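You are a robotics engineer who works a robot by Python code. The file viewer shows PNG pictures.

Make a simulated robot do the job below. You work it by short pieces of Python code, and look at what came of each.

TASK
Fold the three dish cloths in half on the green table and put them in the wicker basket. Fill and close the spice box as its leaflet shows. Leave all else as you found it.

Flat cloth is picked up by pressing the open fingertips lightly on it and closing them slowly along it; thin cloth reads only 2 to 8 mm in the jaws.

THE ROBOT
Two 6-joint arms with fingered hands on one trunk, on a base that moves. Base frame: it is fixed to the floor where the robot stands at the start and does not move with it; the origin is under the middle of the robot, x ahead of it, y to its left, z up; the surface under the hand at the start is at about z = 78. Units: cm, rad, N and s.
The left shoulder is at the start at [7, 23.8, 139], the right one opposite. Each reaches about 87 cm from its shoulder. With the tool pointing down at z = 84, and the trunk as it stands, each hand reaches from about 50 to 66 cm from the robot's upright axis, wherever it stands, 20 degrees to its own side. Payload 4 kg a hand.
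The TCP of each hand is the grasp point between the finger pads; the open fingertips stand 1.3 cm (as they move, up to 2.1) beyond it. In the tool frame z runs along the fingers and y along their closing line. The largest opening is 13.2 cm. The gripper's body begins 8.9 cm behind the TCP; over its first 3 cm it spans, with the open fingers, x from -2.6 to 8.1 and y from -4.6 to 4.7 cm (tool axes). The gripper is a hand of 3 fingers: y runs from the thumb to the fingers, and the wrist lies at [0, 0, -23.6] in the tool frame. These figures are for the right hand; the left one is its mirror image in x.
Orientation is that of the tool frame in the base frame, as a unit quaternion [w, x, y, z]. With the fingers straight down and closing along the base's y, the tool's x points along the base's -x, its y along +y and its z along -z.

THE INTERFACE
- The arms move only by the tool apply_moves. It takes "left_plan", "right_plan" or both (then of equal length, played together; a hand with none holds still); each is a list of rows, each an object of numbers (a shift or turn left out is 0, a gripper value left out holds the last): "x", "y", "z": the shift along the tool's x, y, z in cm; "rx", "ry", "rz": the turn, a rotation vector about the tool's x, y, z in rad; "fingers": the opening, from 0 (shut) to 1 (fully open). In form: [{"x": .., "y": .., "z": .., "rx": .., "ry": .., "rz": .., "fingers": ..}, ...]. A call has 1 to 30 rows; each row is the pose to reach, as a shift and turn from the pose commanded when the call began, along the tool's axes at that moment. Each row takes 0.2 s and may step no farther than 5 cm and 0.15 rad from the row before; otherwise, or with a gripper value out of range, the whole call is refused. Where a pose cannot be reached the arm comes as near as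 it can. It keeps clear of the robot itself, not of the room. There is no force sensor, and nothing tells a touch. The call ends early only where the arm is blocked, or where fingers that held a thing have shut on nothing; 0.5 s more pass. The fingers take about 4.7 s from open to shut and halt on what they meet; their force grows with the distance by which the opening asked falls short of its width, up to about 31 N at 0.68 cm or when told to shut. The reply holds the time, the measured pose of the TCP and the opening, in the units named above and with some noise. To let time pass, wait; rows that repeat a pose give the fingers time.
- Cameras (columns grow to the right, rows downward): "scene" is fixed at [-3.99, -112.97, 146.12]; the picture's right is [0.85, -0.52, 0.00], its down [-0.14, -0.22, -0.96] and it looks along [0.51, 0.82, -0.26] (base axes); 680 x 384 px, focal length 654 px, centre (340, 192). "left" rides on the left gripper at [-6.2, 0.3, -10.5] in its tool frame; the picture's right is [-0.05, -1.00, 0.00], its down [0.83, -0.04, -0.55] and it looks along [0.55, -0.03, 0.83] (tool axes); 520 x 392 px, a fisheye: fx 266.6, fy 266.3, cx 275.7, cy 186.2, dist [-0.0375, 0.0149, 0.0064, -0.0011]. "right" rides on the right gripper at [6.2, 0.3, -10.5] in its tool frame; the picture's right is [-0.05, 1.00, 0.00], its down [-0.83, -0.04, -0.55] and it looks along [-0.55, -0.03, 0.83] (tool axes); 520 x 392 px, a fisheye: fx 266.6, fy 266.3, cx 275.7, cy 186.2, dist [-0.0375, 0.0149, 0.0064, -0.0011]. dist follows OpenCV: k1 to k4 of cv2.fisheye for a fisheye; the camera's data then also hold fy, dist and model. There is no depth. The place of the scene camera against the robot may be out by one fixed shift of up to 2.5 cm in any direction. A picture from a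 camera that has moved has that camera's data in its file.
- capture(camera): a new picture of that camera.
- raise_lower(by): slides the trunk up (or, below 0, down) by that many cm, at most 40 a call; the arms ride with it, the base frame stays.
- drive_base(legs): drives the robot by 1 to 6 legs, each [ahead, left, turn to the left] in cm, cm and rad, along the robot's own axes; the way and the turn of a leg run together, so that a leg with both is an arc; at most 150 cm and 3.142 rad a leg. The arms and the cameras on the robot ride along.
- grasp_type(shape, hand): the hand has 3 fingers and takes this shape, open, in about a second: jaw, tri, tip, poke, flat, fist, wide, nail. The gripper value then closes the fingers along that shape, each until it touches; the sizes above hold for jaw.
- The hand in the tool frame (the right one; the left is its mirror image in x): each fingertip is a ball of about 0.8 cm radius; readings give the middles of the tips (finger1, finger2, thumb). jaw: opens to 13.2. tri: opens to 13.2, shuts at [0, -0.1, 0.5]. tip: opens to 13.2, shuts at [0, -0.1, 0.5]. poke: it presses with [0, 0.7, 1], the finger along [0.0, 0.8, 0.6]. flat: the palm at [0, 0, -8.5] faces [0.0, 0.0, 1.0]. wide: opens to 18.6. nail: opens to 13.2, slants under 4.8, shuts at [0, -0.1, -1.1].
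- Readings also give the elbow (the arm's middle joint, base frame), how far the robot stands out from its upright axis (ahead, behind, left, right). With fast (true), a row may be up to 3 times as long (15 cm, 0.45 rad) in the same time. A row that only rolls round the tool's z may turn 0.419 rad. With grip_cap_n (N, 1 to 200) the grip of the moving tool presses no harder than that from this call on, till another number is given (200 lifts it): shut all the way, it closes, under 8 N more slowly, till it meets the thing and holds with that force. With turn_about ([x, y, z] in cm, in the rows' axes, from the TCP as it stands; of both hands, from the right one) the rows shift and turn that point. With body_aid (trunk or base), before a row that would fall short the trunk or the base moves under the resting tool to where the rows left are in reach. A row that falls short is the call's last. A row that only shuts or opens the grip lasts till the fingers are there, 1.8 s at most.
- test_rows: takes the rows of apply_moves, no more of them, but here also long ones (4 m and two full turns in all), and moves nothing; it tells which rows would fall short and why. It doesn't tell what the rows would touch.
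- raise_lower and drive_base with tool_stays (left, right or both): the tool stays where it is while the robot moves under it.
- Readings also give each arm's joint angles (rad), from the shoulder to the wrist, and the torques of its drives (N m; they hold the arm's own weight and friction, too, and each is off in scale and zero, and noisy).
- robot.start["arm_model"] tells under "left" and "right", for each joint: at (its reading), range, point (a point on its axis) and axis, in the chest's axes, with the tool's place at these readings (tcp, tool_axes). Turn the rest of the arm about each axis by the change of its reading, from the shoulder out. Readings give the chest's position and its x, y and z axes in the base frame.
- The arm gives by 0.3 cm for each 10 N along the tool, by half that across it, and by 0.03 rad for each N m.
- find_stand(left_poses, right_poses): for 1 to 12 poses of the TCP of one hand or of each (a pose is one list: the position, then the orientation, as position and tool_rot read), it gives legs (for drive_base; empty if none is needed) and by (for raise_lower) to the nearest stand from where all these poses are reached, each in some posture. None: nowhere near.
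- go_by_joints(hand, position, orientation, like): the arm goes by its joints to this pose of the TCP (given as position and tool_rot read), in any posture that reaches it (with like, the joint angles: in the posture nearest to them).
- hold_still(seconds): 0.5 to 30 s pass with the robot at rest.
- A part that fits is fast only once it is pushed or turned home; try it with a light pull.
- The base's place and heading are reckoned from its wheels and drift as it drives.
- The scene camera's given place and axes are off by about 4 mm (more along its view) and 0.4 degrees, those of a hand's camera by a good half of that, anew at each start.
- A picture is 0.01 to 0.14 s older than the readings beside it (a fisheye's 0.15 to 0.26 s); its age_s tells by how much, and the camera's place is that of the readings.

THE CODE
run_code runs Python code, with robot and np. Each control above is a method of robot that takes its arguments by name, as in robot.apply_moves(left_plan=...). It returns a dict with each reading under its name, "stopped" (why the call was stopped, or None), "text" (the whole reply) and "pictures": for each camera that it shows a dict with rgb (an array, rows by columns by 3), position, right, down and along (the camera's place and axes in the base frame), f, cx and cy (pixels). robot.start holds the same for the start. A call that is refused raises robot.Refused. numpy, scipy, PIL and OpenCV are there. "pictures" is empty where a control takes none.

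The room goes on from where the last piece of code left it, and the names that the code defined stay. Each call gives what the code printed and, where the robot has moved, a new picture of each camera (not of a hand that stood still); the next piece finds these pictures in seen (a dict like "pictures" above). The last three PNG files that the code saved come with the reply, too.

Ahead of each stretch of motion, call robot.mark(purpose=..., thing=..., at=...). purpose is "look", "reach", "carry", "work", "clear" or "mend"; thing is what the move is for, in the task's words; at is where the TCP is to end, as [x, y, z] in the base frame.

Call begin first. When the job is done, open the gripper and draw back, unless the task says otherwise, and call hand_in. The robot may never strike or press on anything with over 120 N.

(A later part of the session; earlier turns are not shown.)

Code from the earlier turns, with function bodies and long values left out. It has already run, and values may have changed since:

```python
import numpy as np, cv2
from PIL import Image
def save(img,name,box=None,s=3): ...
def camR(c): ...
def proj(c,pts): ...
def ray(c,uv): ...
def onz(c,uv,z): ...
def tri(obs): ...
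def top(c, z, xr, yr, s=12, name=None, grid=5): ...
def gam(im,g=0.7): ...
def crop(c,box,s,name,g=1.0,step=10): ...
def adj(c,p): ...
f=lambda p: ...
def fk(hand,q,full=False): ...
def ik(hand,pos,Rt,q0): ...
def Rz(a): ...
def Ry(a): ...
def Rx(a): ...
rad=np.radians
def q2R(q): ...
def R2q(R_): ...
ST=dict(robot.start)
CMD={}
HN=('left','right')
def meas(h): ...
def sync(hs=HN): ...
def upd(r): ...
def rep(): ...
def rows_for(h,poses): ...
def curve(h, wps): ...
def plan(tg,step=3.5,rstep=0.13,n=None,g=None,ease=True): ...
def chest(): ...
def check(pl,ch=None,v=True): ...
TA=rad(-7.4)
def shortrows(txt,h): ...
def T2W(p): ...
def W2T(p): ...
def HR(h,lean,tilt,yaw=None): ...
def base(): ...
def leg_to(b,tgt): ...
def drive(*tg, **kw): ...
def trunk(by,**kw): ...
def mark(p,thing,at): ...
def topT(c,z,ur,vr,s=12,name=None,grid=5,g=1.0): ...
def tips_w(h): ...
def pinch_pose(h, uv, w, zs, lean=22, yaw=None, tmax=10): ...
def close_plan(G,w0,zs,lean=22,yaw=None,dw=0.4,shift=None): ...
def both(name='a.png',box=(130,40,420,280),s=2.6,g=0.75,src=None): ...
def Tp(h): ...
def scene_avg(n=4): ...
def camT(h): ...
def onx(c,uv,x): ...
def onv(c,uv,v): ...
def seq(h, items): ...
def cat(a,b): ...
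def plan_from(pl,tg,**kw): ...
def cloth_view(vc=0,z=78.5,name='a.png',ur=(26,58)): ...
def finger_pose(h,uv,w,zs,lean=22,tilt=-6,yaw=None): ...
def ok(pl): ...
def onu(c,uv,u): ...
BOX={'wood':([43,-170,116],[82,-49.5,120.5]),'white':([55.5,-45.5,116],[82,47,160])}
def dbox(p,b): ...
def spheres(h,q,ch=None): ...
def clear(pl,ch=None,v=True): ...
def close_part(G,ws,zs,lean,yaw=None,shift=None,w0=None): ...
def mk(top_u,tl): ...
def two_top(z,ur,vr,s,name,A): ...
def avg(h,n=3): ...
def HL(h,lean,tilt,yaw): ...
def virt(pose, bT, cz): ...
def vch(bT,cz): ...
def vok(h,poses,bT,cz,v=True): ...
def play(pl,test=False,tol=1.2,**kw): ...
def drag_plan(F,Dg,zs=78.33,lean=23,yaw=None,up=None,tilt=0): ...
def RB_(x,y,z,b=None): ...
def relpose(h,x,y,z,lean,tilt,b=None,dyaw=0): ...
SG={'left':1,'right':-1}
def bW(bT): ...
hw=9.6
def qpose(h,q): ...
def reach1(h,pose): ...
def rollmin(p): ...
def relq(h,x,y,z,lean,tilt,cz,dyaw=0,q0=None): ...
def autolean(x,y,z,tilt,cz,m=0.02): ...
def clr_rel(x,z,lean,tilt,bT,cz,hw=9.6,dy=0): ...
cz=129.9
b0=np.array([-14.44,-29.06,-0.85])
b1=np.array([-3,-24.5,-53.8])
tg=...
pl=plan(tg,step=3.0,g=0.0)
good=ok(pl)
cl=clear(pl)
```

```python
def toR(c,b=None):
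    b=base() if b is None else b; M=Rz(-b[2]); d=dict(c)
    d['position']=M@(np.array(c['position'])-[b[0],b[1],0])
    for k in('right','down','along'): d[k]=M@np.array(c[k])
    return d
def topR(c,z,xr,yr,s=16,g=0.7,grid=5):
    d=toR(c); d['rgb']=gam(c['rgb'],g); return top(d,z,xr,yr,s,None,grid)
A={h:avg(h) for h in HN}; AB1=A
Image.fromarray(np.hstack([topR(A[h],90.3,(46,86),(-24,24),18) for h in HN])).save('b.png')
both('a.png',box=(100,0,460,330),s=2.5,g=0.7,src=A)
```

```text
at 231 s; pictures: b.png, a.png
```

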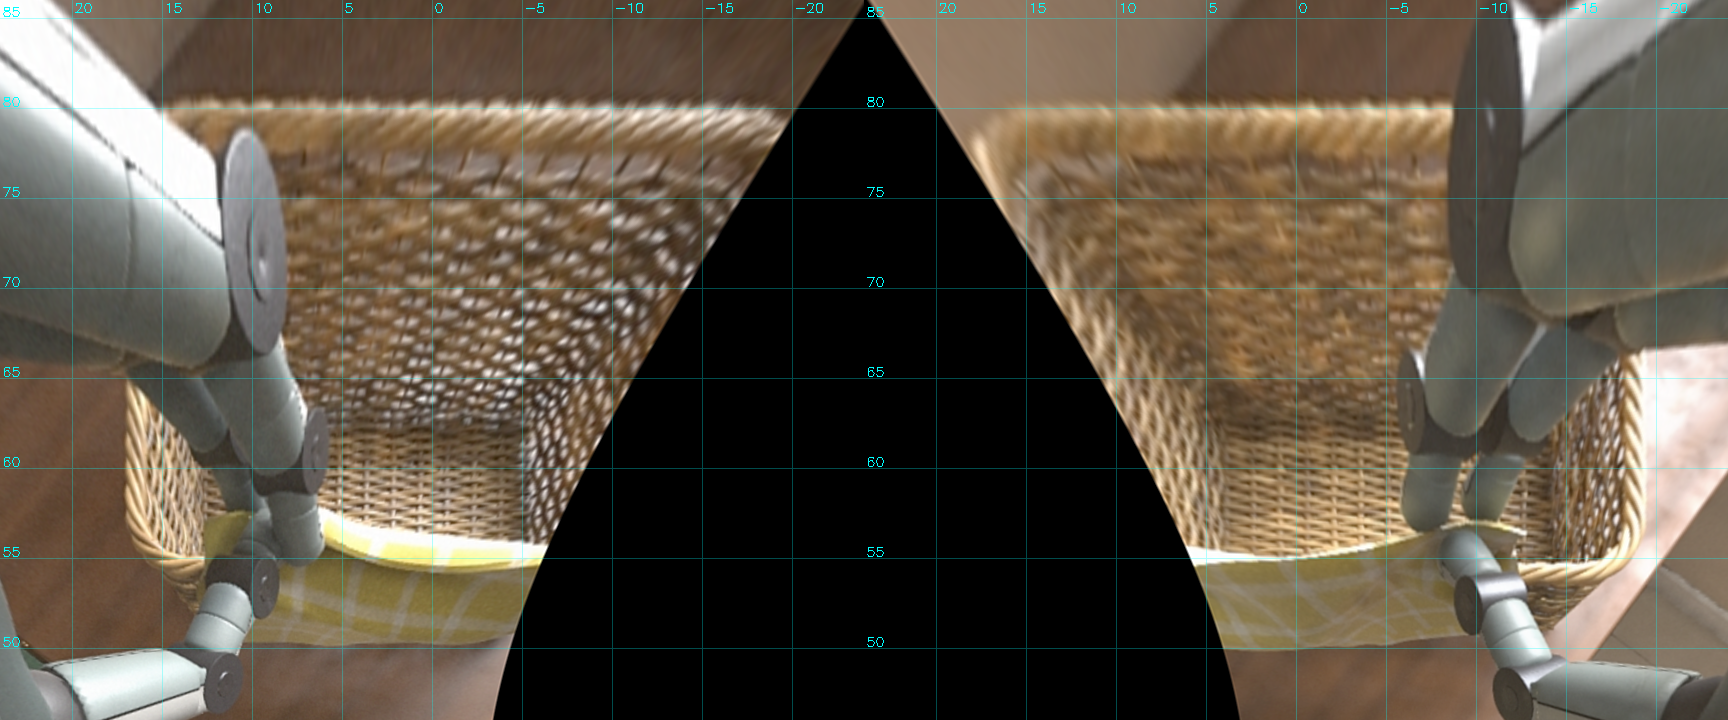

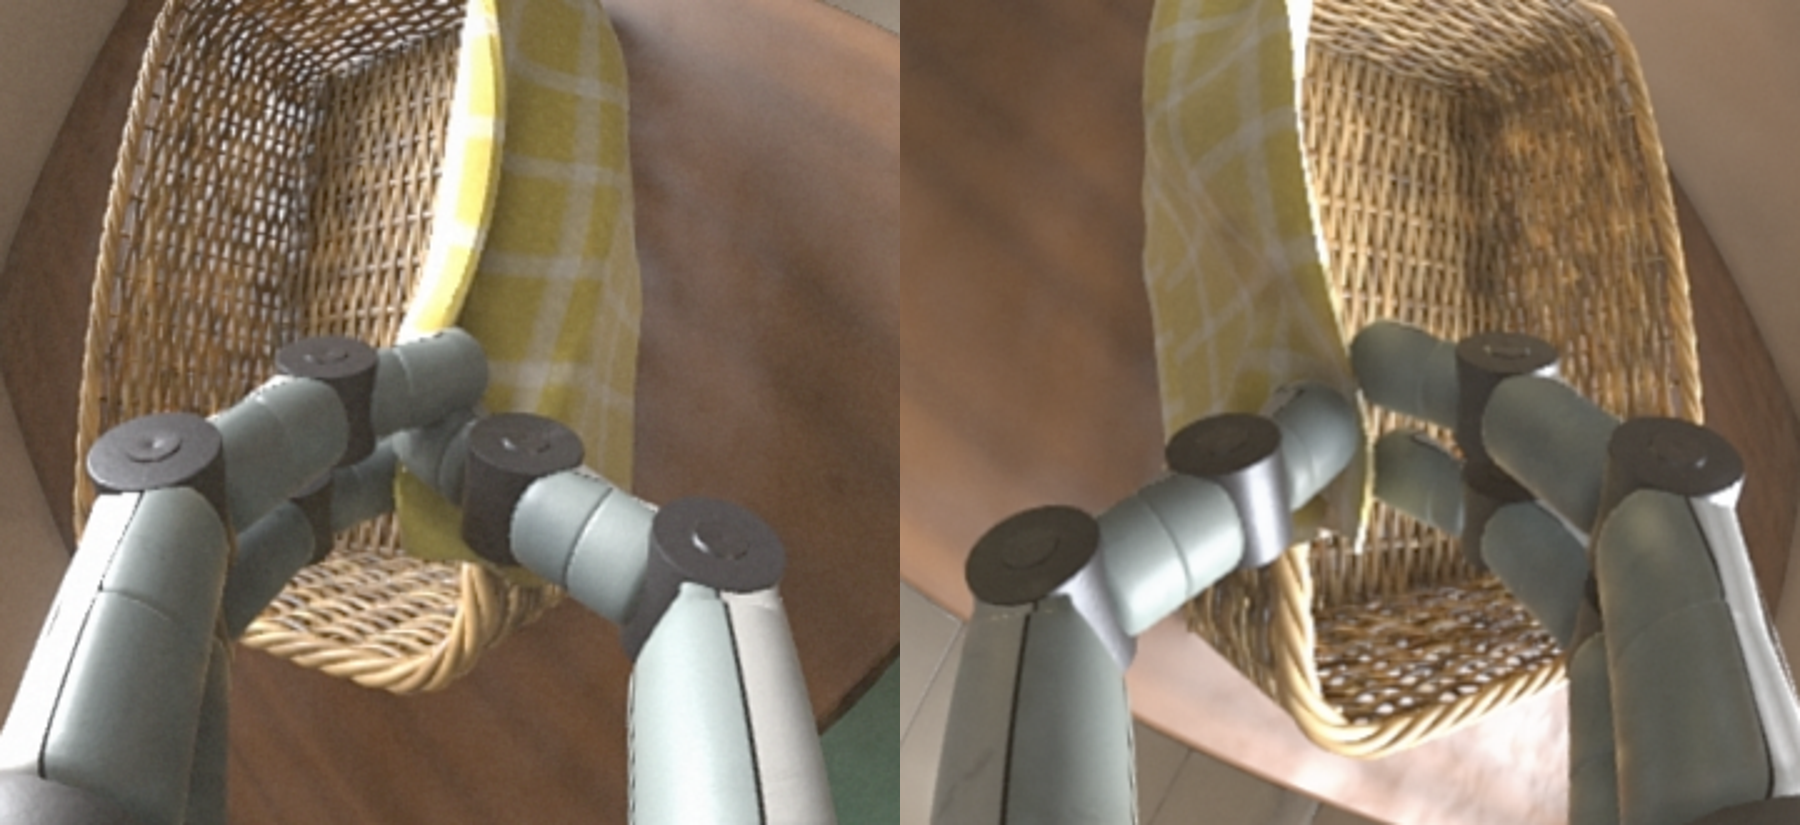

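```python
Image.fromarray(np.hstack([topR(A[h],79.0,(50,82),(-22,20),20) for h in HN])).save('b.png')
def basket_path(cx,cy,hw,zf=0,cz=None,first=True):
    cz=cz or ST['chest position'][2]; d=cx-66.4
    W=[(52.3,100,54),(54.2,102.7,67),(58,103.2,70),(64+d,102.5,70),(69+d,99.5,66),(72+d,96,55),(73+d,91.3+zf,38),(70+d,87.6+zf,26),(66.2+d,84+zf,14),(62.6+d,81.2+zf,5)]
    tg={h:[] for h in HN}
    for x,z,tilt in W:
        for h in HN:
            l,q=autolean(x,hw+SG[h]*cy,z,tilt,cz)
            l=max(l,8)
            tg[h].append(relpose(h,x,SG[h]*hw+cy,z,l,tilt))
    return W,tg
W,tg=basket_path(66.4,-0.9,9.6)
pl=plan(tg,step=2.6,g=0.0)
print(len(pl['left']),ok(pl)); clear(pl)
for h in HN: print([round(np.degrees(np.arcsin(abs((Rz(-base()[2])@R_[:,2])[1])))) for p,R_ in tg[h]])
```

```text
30 True
left 30 worst [0.002 0.   ] min [-0.06 -0.21  0.    0.86 -0.02 -1.48 -0.54] max [ 0.69 -0.02  0.    2.15  0.79 -0.89  0.12]
right 30 worst [0.002 0.   ] min [-0.09 -0.2   0.    0.9  -0.05 -1.48 -0.46] max [ 0.68  0.01  0.    2.2   0.71 -0.87  0.1 ]
{('left', 'wood'): 2.5, ('left', 'white'): 10.2}
[39, 39, 38, 34, 29, 23, 14, 12, 10, 9]
[34, 34, 33, 29, 25, 19, 10, 8, 8, 8]
at 231 s; pictures: scene, b.png
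```

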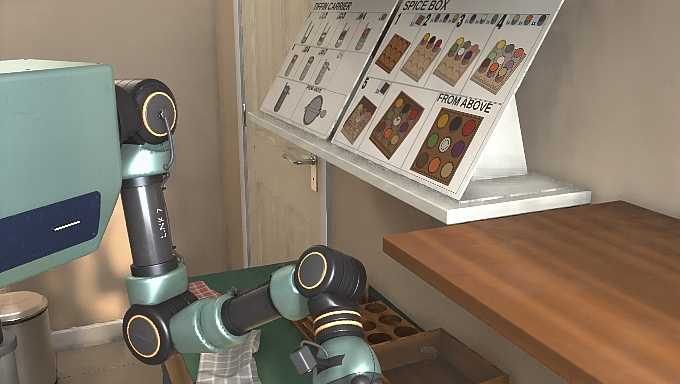

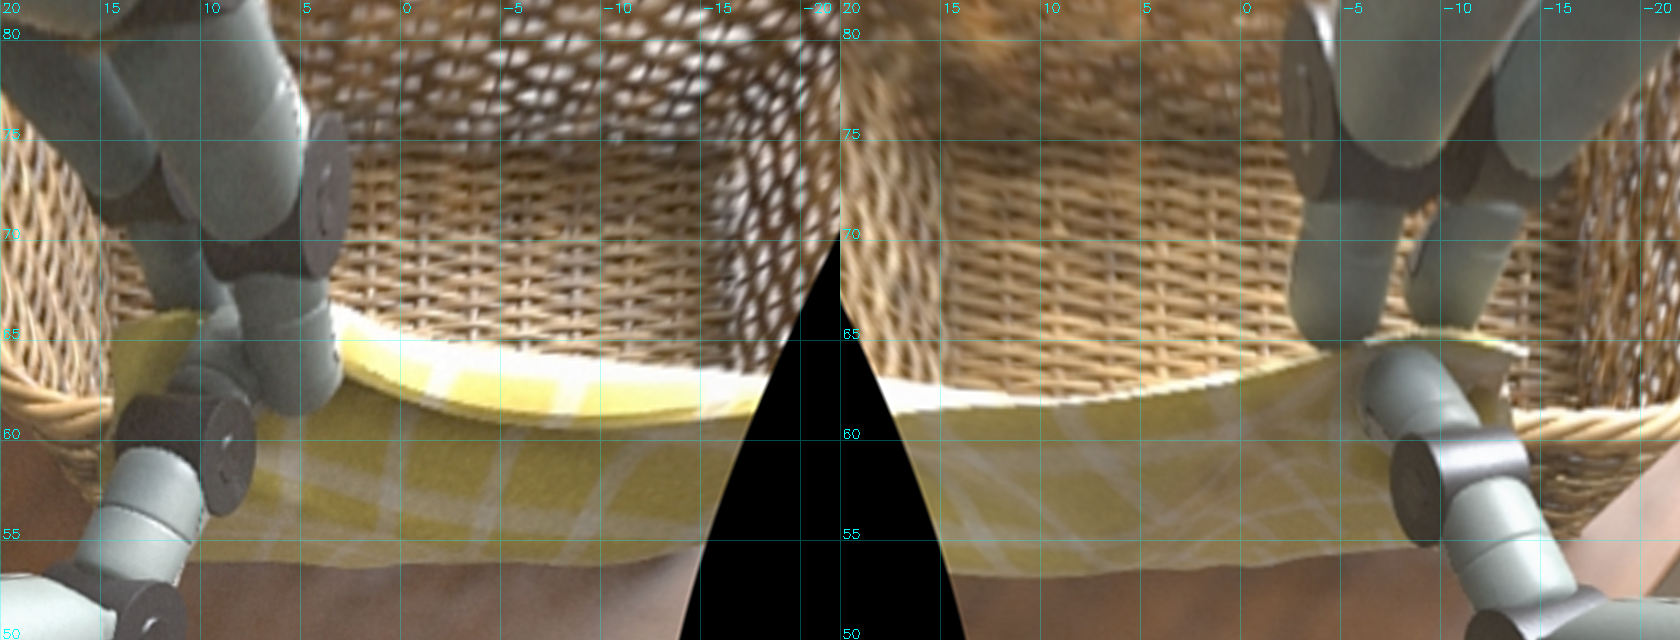

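```python
W,tg=basket_path(66.0,-0.9,9.6)
pl=plan(tg,step=2.6,g=0.0)
good=ok(pl); cl=clear(pl)
if good and cl>2:
    mark('carry','yellow dish cloth',tg['right'][-1][0])
    r=play(pl)
    rep()
    for h in HN: print(h,ST[h+'_grip_width'],np.round(ST[h+'_fingertips'],2).tolist())
    A={h:avg(h) for h in HN}
    Image.fromarray(np.hstack([topR(A[h],79.5,(52,80),(-20,18),22) for h in HN])).save('b.png')
```

```text
left 30 worst [0.001 0.   ] min [-0.06 -0.22  0.    0.89 -0.02 -1.48 -0.54] max [ 0.67 -0.02  0.    2.15  0.79 -0.89  0.12]
right 30 worst [0.001 0.   ] min [-0.09 -0.19  0.    0.93 -0.04 -1.49 -0.46] max [ 0.66  0.01  0.    2.2   0.71 -0.87  0.1 ]
{('left', 'wood'): 2.7, ('left', 'white'): 10.3}
left [ 33.41 -72.62  81.24] z [-0.09  -0.15  -0.985] y [ 0.504 -0.859  0.085] w 0.0 q [ 0.67 -0.22  0.    0.91 -0.03 -1.48  0.12] err [-0.02 -0.03  0.04]
right [ 16.83 -82.31  81.24] z [ 0.164 -0.009 -0.986] y [ 0.502 -0.86   0.091] w 0.46 q [ 0.64 -0.18  0.    0.96 -0.02 -1.5   0.1 ] err [-0.02 -0.04  0.04]
base [-5.47, -23.26, -1.041] chest [-5.11, -23.61, 129.86] t 237.8
left 0.0 [[-1.22, -0.07, 0.06], [1.17, 0.67, 0.55], [0.02, -0.13, 0.01]]
right 0.46 [[1.21, 0.83, 0.39], [-1.17, 0.97, 0.49], [0.04, -0.63, 0.18]]
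at 238 s; pictures: scene, right, left, b.png
```

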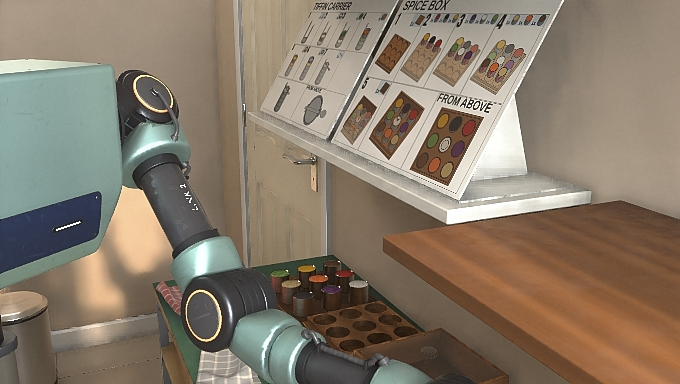

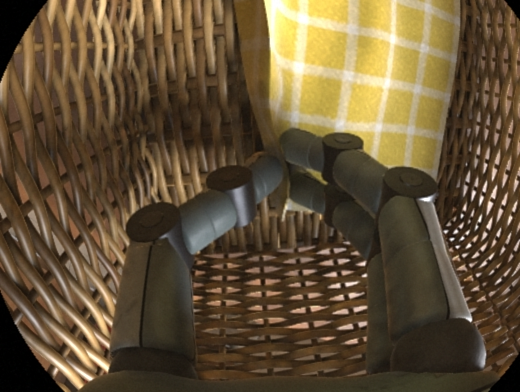

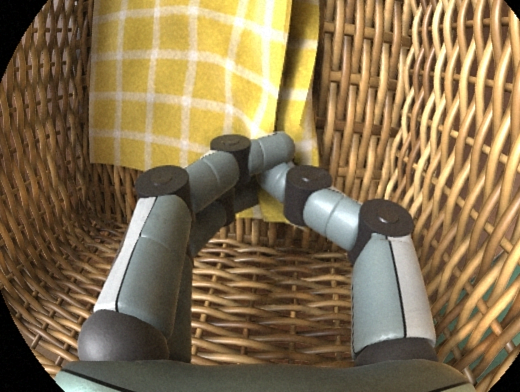

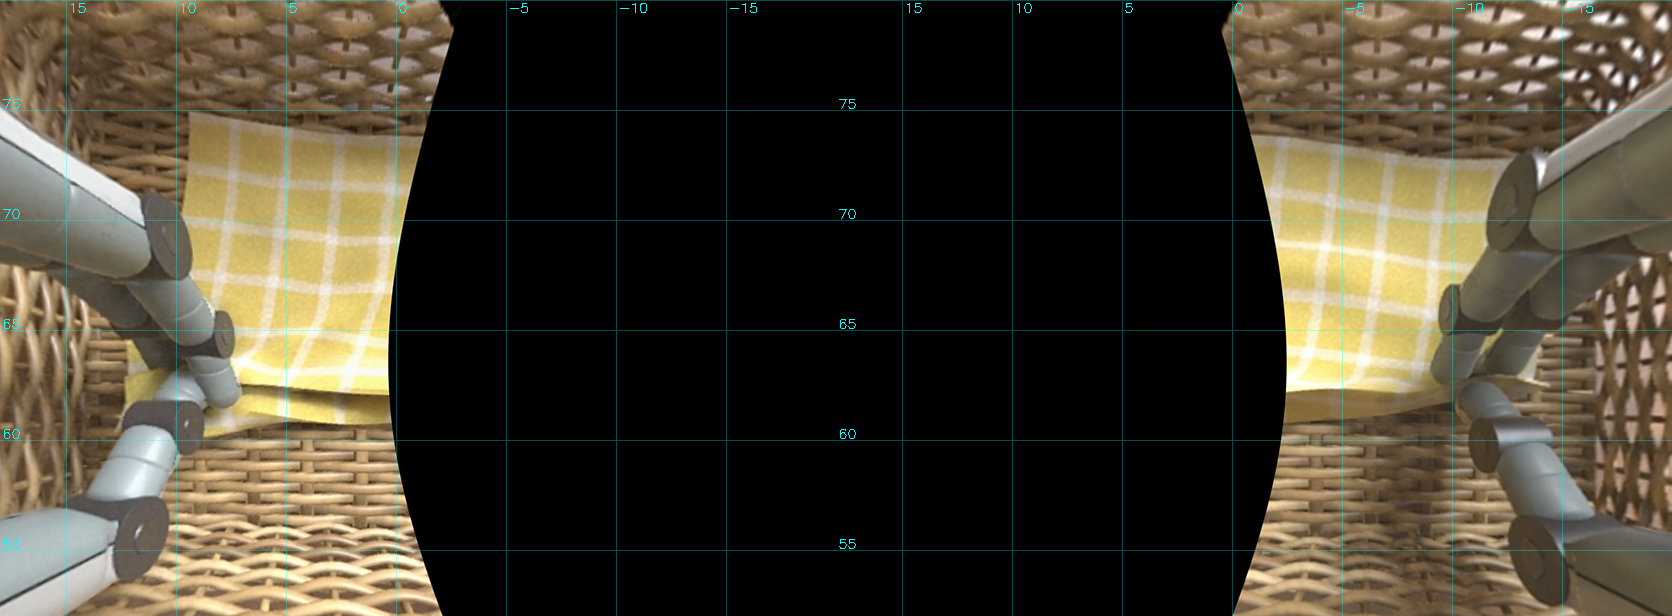

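```python
def rel_now(h):
    b=base(); return Rz(-b[2])@(CMD[h][0]-[b[0],b[1],0])
def exit_plan(cx,cy,hw,zf=0,wopen=3.6):
    cz=ST['chest position'][2]; d=cx-66.4
    pl={h:[] for h in HN}
    Rb=Rz(base()[2])
    for dx,dz,w in [(-0.1,0.0,1.4),(-0.3,0.1,2.0),(-0.4,0.3,2.6),(-0.3,0.8,3.2),(0,1.8,wopen)]:
        for h in HN: pl[h].append((CMD[h][0]+Rb@[dx,0,dz],CMD[h][1],w/13.2))
    tg={h:[] for h in HN}
    for x,z,tilt in [(64+d,87+zf*.5,12),(64+d,91.5,32),(61.5+d,94.5,44),(56,95.5,38)]:
        for h in HN:
            l,q=autolean(x,hw+SG[h]*cy,z,tilt,cz); tg[h].append(relpose(h,x,SG[h]*hw+cy,z,max(l,8),tilt))
    return plan_from(pl,tg,step=3.2,g=wopen/13.2)
pl=exit_plan(66.0,-0.9,9.6)
good=ok(pl); cl=clear(pl); print(len(pl['left']))
if good and cl>2:
    mark('clear','yellow dish cloth',pl['right'][-1][0])
    r=play(pl)
    rep()
    A={h:avg(h) for h in HN}
    Image.fromarray(np.hstack([topR(A[h],79.5,(52,80),(-20,18),22) for h in HN])).save('b.png')
```

```text
left 15 worst [0.003 0.   ] min [ 0.15 -0.22  0.    0.9  -0.03 -1.55 -0.19] max [ 0.67 -0.07  0.    1.91  0.56 -1.3   0.12]
right 15 worst [0.005 0.   ] min [ 0.14 -0.19  0.    0.94 -0.02 -1.57 -0.15] max [ 0.65 -0.05  0.    1.96  0.48 -1.32  0.1 ]
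{('left', 'wood'): 1.9, ('left', 'white'): 9.4}
15
at 238 s; pictures: scene
```

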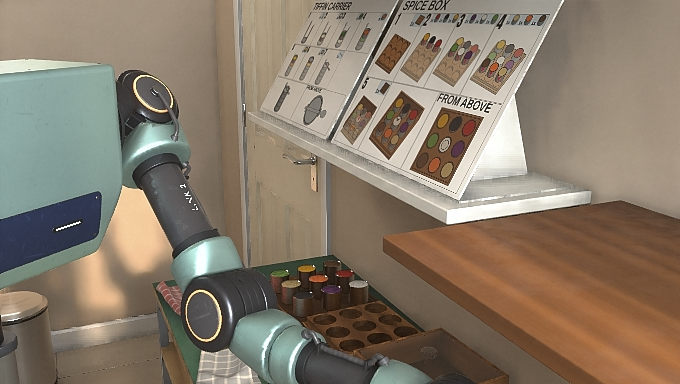

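```python
mark('clear','yellow dish cloth',pl['right'][-1][0])
r=play(pl)
rep()
A={h:avg(h) for h in HN}
Image.fromarray(np.hstack([topR(A[h],79.5,(52,80),(-20,18),22) for h in HN])).save('b.png')
both('a.png',box=(100,0,460,330),s=2.5,g=0.7,src=A)
```

```text
left [ 30.27 -67.26  95.53] z [-0.24  -0.728 -0.642] y [ 0.402 -0.677  0.617] w 3.61 q [ 0.14 -0.08  0.    1.92  0.55 -1.44 -0.12] err [-0.07 -0.07  0.03]
right [ 13.7  -76.91  95.5 ] z [ 0.7   -0.206 -0.683] y [ 0.401 -0.678  0.616] w 3.59 q [ 0.13 -0.05  0.    1.96  0.48 -1.46 -0.09] err [-0.07 -0.02  0.  ]
base [-5.47, -23.26, -1.041] chest [-5.17, -23.52, 129.86] t 241.4
at 241 s; pictures: scene, right, left, b.png, a.png
```

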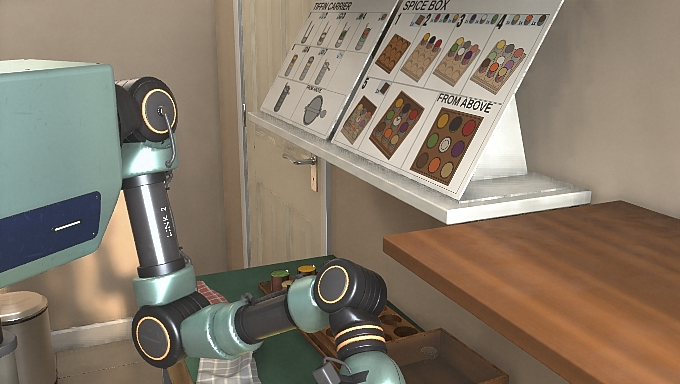

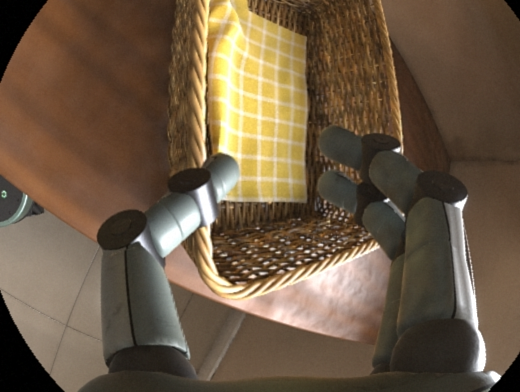

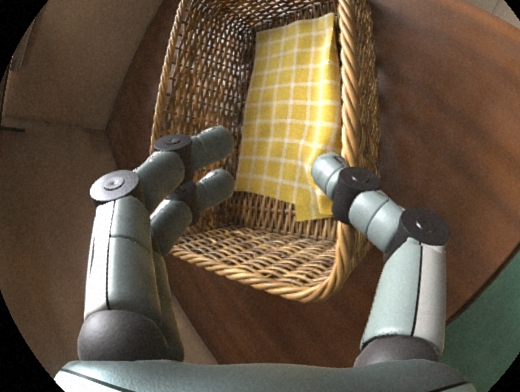

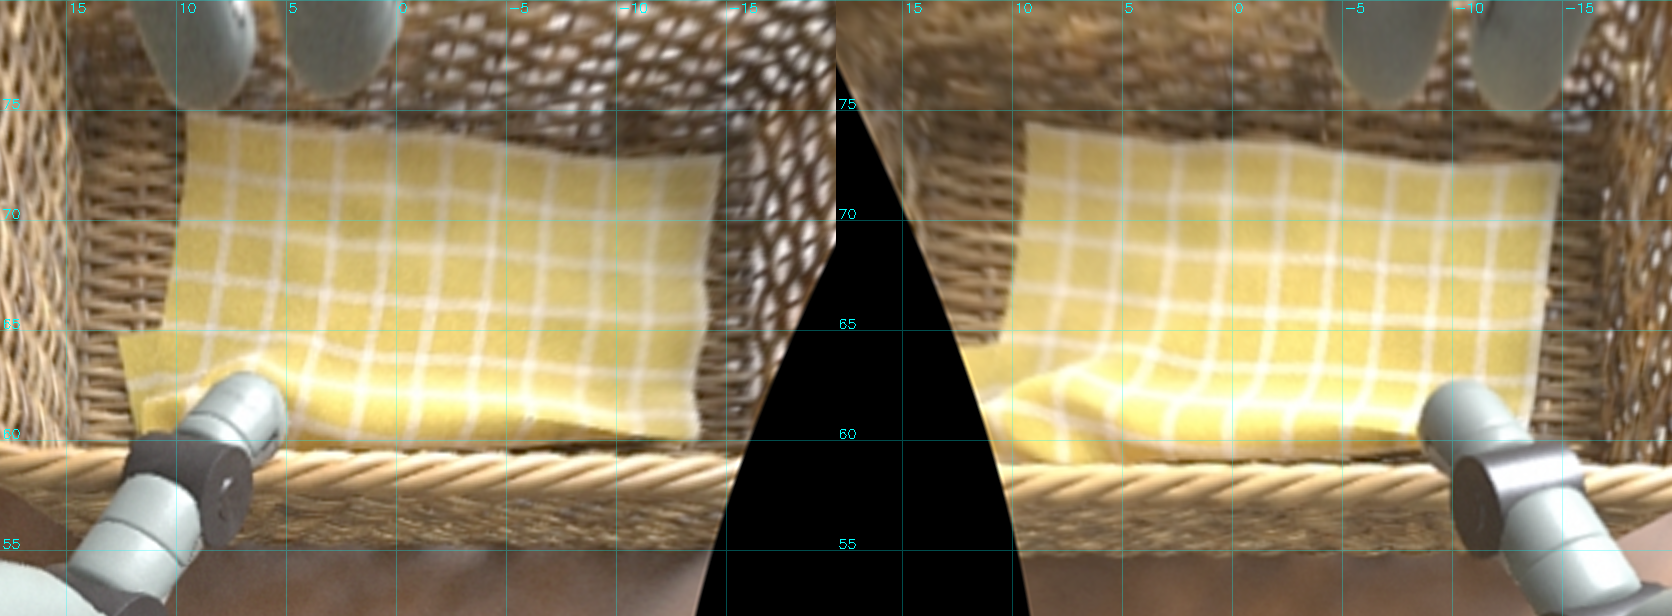

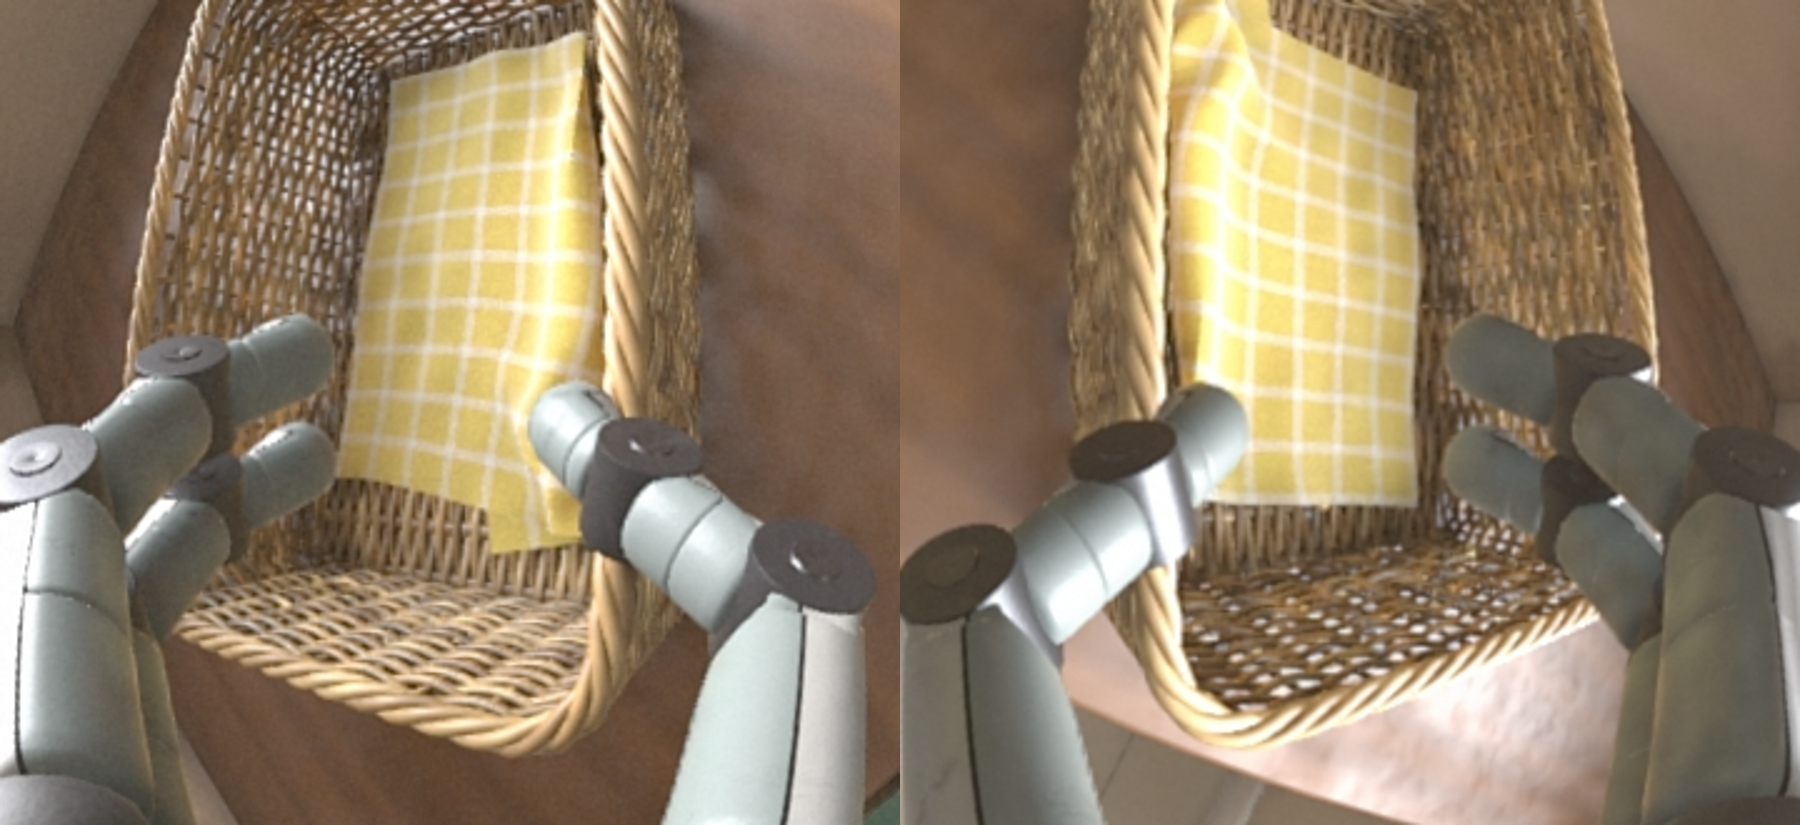

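```python
cz=ST['chest position'][2]; cy=-1.2; hw=9.4
tg={h:[] for h in HN}
for x,z,tilt in [(61,94.3,44),(64,91.3,32),(64,86.5,12)]:
    for h in HN:
        l,q=autolean(x,hw+SG[h]*cy,z,tilt,cz); tg[h].append(relpose(h,x,SG[h]*hw+cy,z,max(l,8),tilt))
pl=plan(tg,step=3.2,g=3.4/13.2)
good=ok(pl); cl=clear(pl)
if good and cl>1.5:
    mark('mend','yellow dish cloth',pl['right'][-1][0])
    r=play(pl); rep()
    A={h:avg(h) for h in HN}; AY1=A
    Image.fromarray(np.hstack([topR(A['left'],79.6,(54,78),(-6,17),36,grid=2),topR(A['right'],79.6,(54,78),(-19,4),36,grid=2)])).save('b.png')
    both('a.png',box=(100,0,460,330),s=2.5,g=0.7,src=A)
```

```text
left 9 worst [0.002 0.   ] min [ 0.18 -0.2   0.    1.12  0.08 -1.52 -0.2 ] max [ 0.62 -0.08  0.    1.85  0.54 -1.29  0.07]
right 9 worst [0.002 0.   ] min [ 0.16 -0.19  0.    1.15 -0.02 -1.55 -0.15] max [ 0.62 -0.06  0.    1.9   0.46 -1.3   0.08]
{('left', 'wood'): 2.3, ('left', 'white'): 9.6}
left [ 33.94 -74.35  86.51] z [-0.124 -0.301 -0.946] y [ 0.498 -0.843  0.203] w 3.33 q [ 0.62 -0.2   0.    1.14  0.07 -1.53  0.08] err [-0.01 -0.01  0.01]
right [ 17.63 -83.86  86.58] z [ 0.235 -0.097 -0.967] y [ 0.494 -0.845  0.205] w 3.43 q [ 0.61 -0.2   0.    1.17 -0.03 -1.57  0.08] err [-0.1  -0.02  0.08]
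base [-5.47, -23.26, -1.041] chest [-5.09, -23.63, 129.86] t 243.7
at 244 s; pictures: scene, right, left, b.png, a.png
```

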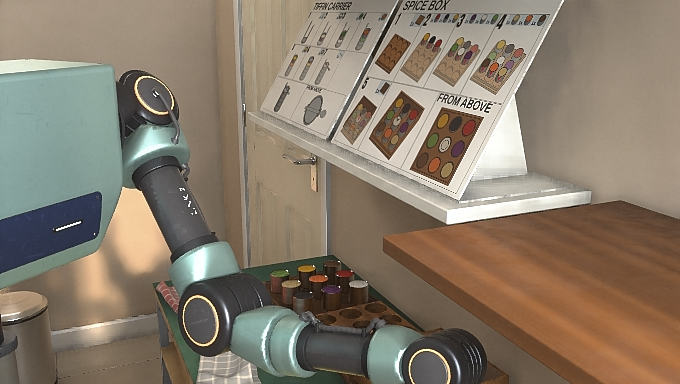

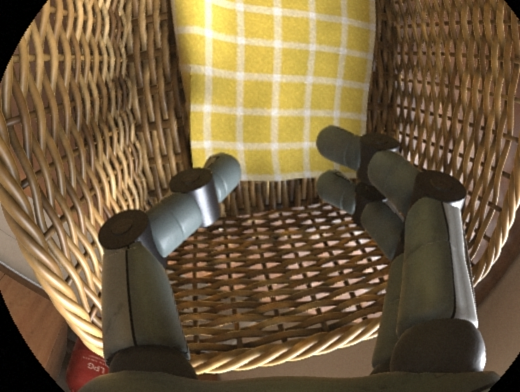

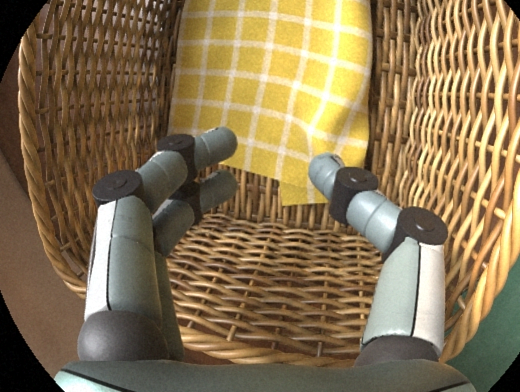

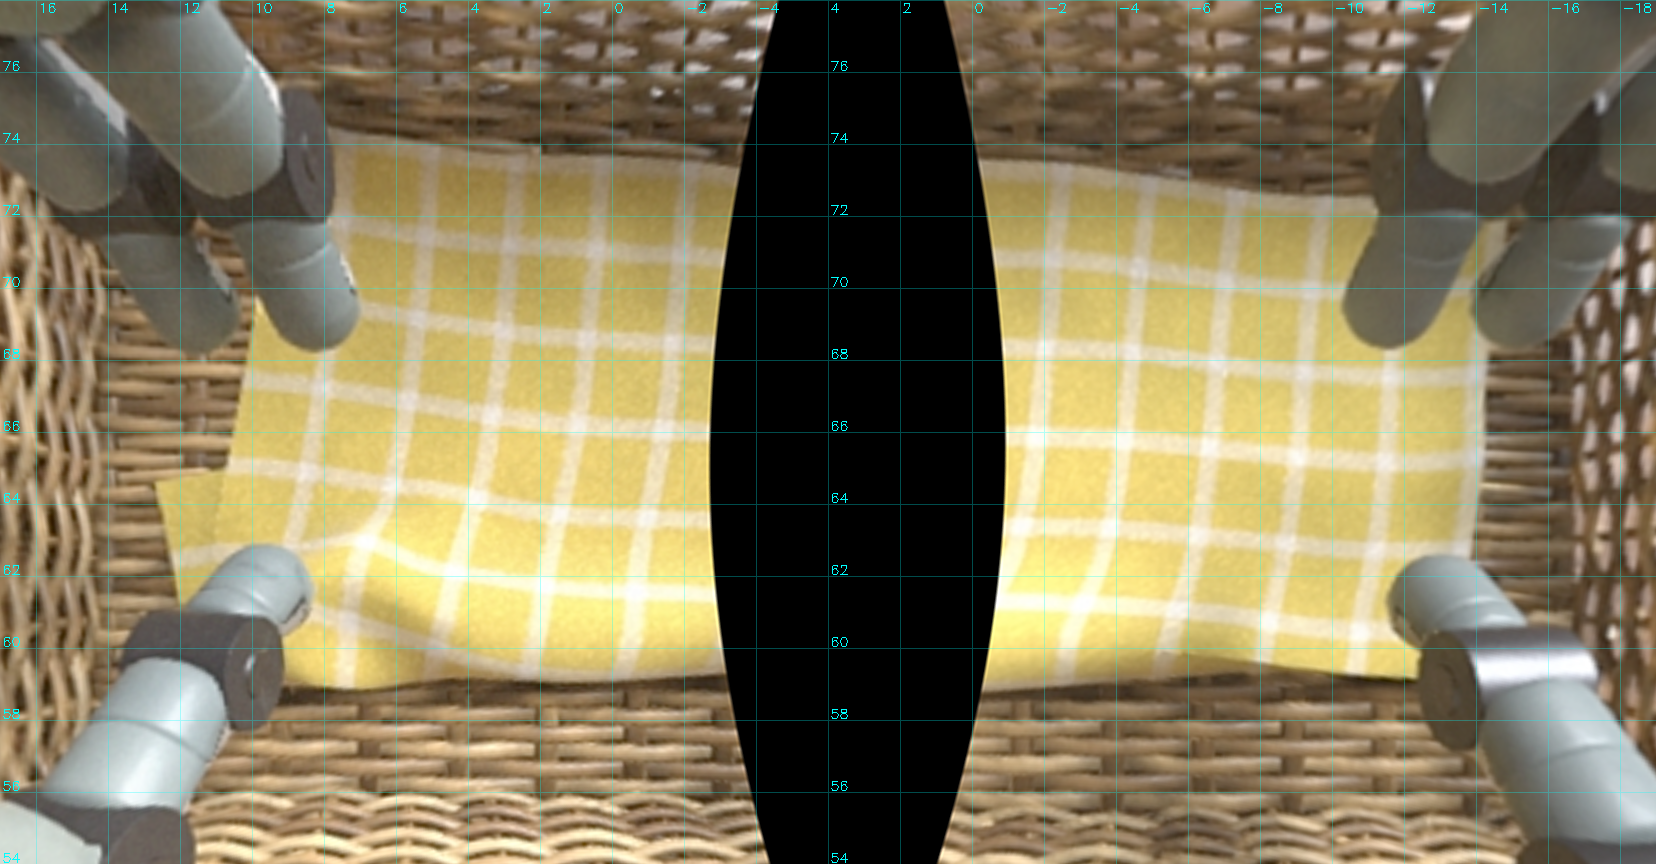

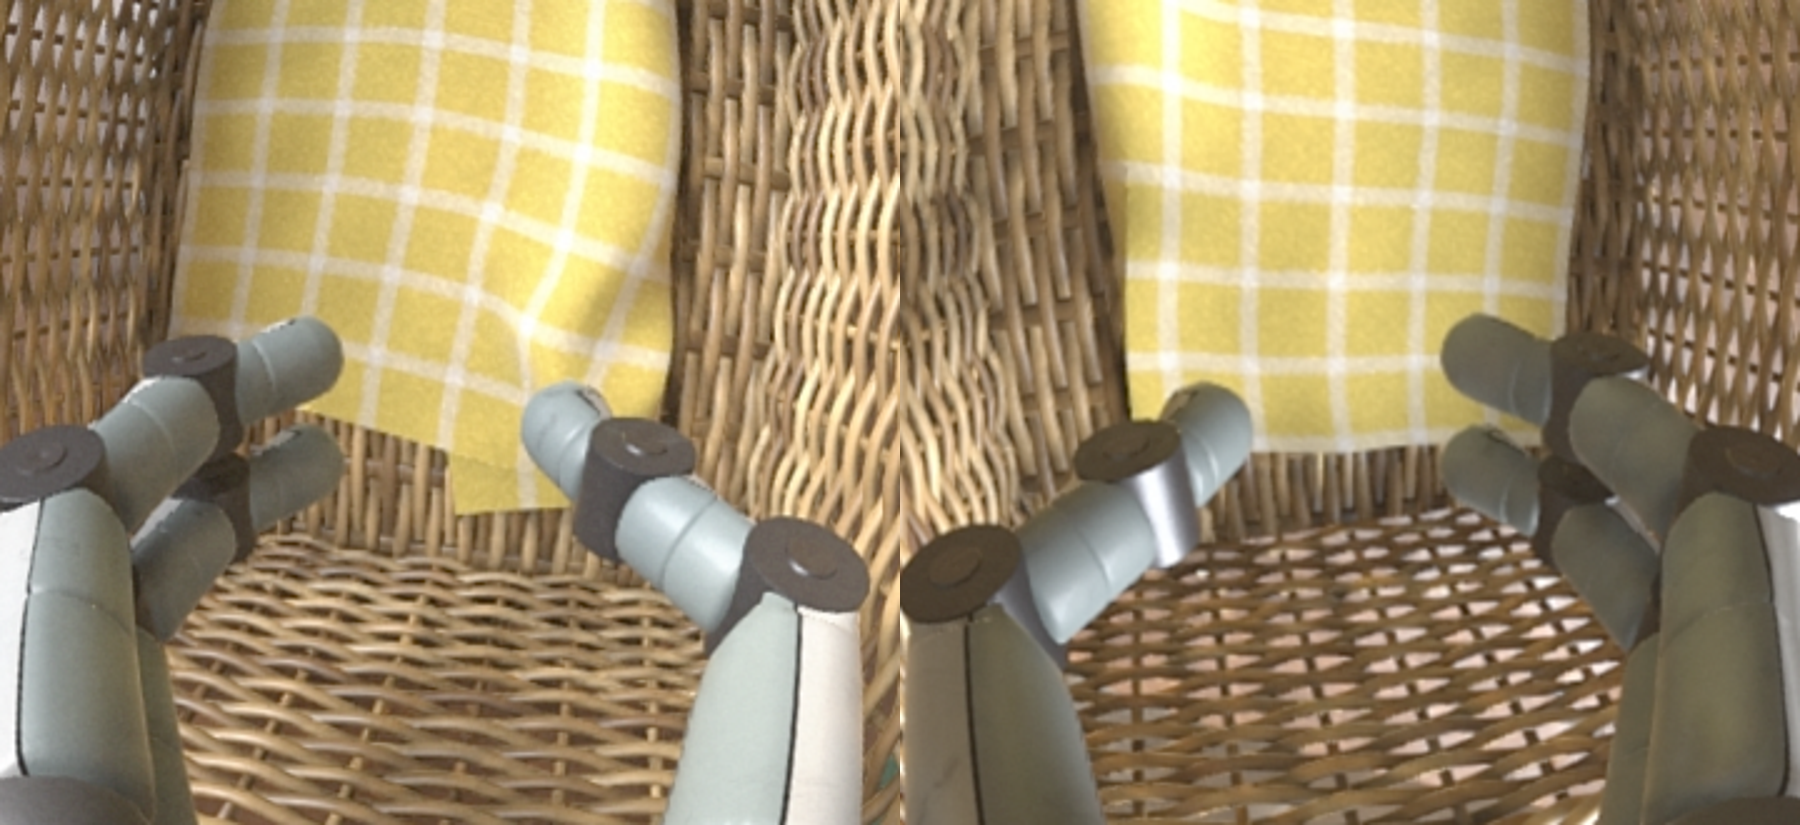

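```python
def ncc_z(A,xr,yr,zs,s=14):
    out=[]
    for z in zs:
        ims=[]
        for h in HN:
            c=toR(A[h]); X,Y=np.meshgrid(np.arange(xr[0],xr[1],1/s),np.arange(yr[0],yr[1],1/s),indexing='ij')
            uv=proj(c,np.stack([X,Y,np.full_like(X,z)],-1)).astype(np.float32)
            im=cv2.remap(c['rgb'][...,2].astype(np.float32),uv[...,0],uv[...,1],cv2.INTER_LINEAR)
            im=im-cv2.GaussianBlur(im,(0,0),s*0.8); ims.append((im-im.mean())/im.std())
        out.append((ims[0]*ims[1]).mean())
    i=int(np.argmax(out)); return round(float(zs[i]),2),round(float(out[i]),2)
Z=np.arange(78,82,0.05)
for xr in [(69.5,73),(66,69.5),(63,66),(60,63),(56.3,58.5)]:
    print(xr,ncc_z(AY1,xr,(-2.5,0.5),Z))
for h in HN: print(toR(AY1[h])['position'])
print(ST['left_fingertips'])
```

```text
(69.5, 73) (81.0, 0.43)
(66, 69.5) (79.0, 0.55)
(63, 66) (78.9, 0.62)
(60, 63) (79.05, 0.57)
(56.3, 58.5) (81.95, -0.0)
[61.97239546  4.8809017  98.03      ]
[61.95979021 -6.20209614 97.68      ]
[[-1.19, 2.42, 0.44], [1.24, 2.5, 0.5], [0.04, -2.61, 0.38]]
at 244 s; pictures: none, as the robot has not moved
```

```python
rep()
def rpinch(h,xy,w,zs,lean,tilt=None,dyaw=0):
    # xy: robot-frame point midway between the tips; the lowest tip touches height zs
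    b=base()
    if tilt is None:
        tilt=min(np.degrees(np.arctan((1.2*np.sin(rad(lean))+0.1*np.cos(rad(lean)))/(w+1.7))),8)
    R_=HR(h,lean,tilt,b[2]+rad(dyaw))
    t=np.array([[1.2,w/2+.8,.51],[-1.2,w/2+.8,.51],[0,-w/2-.9,.41]])@R_.T
    mid=(t[:2].mean(0)+t[2])/2
    p=RB_(xy[0],xy[1],0)-mid; p[2]=zs+0.8-t[:,2].min()
    return p,R_
def tipsR(h):
    b=base(); return ((tips_w(h)-[b[0],b[1],0])@Rz(-b[2]).T).round(2)
zs=78.65
tg={'left':[rpinch('left',(63.2,7.8),3.2,zs+3,16),rpinch('left',(63.0,7.8),3.2,zs,16)],
    'right':[rpinch('right',(61.6,-10.8),2.9,zs+3,10,-5),rpinch('right',(60.65,-10.8),2.9,zs,10,-8)]}
pl=plan(tg,step=2.0,g={'left':3.2/13.2,'right':2.9/13.2})
print(ok(pl)); clear(pl)
```

```text
left [ 33.94 -74.35  86.51] z [-0.124 -0.301 -0.946] y [ 0.498 -0.843  0.203] w 3.33 q [ 0.62 -0.2   0.    1.14  0.07 -1.53  0.08] err [-0.01 -0.01  0.01]
right [ 17.63 -83.86  86.58] z [ 0.235 -0.097 -0.967] y [ 0.494 -0.845  0.205] w 3.43 q [ 0.61 -0.2   0.    1.17 -0.03 -1.57  0.08] err [-0.1  -0.02  0.08]
base [-5.47, -23.26, -1.041] chest [-5.09, -23.63, 129.86] t 243.7
True
left 5 worst [0.001 0.   ] min [ 0.63 -0.2   0.    0.78  0.09 -1.53  0.07] max [ 0.71 -0.17  0.    1.1   0.14 -1.39  0.09]
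right 5 worst [0.002 0.   ] min [ 0.65 -0.19  0.    0.5  -0.   -1.62  0.09] max [ 0.89 -0.14  0.    1.1   0.1  -1.51  0.12]
{('left', 'wood'): 3.5}
at 244 s; pictures: scene
```

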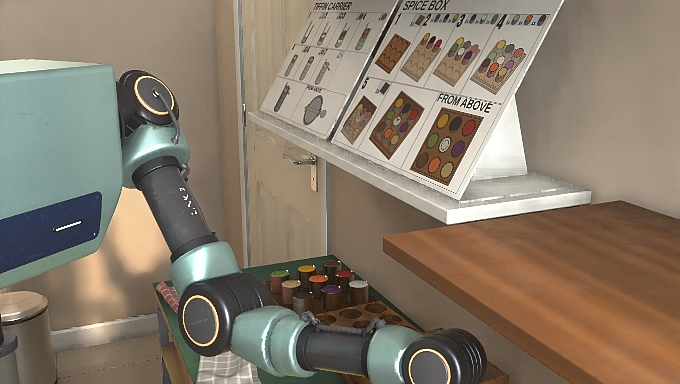

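```python
mark('mend','yellow dish cloth',pl['right'][-1][0])
r=play(pl); rep()
for h in HN: print(h,ST[h+'_grip_width'],np.round(ST[h+'_fingertips'],2).tolist(),tipsR(h).tolist())
A={h:avg(h) for h in HN}
both('a.png',box=(80,0,480,330),s=2.3,g=0.7,src=A)
```

```text
left [ 33.08 -73.69  80.54] z [-0.198 -0.216 -0.956] y [ 0.507 -0.857  0.089] w 3.27 q [ 0.7  -0.17  0.    0.81  0.14 -1.4   0.08] err [-0.13 -0.06  0.48]
right [ 15.86 -81.38  80.77] z [ 0.086  0.196 -0.977] y [ 0.5   -0.857 -0.127] w 3.06 q [ 0.87 -0.14  0.    0.55  0.1  -1.52  0.12] err [ 0.01 -0.19  0.3 ]
base [-5.47, -23.26, -1.041] chest [-5.22, -23.42, 129.89] t 245.2
left 3.27 [[-1.19, 2.42, 0.44], [1.26, 2.39, 0.57], [0.05, -2.4, 0.36]] [[65.42, 6.52, 80.67], [65.45, 8.84, 79.86], [60.64, 7.72, 79.97]]
right 3.06 [[1.2, 2.27, 0.47], [-1.11, 2.21, 0.39], [0.02, -2.32, 0.42]] [[63.15, -9.71, 80.23], [63.05, -12.0, 79.92], [58.58, -10.87, 80.66]]
at 245 s; pictures: scene, right, left, a.png
```

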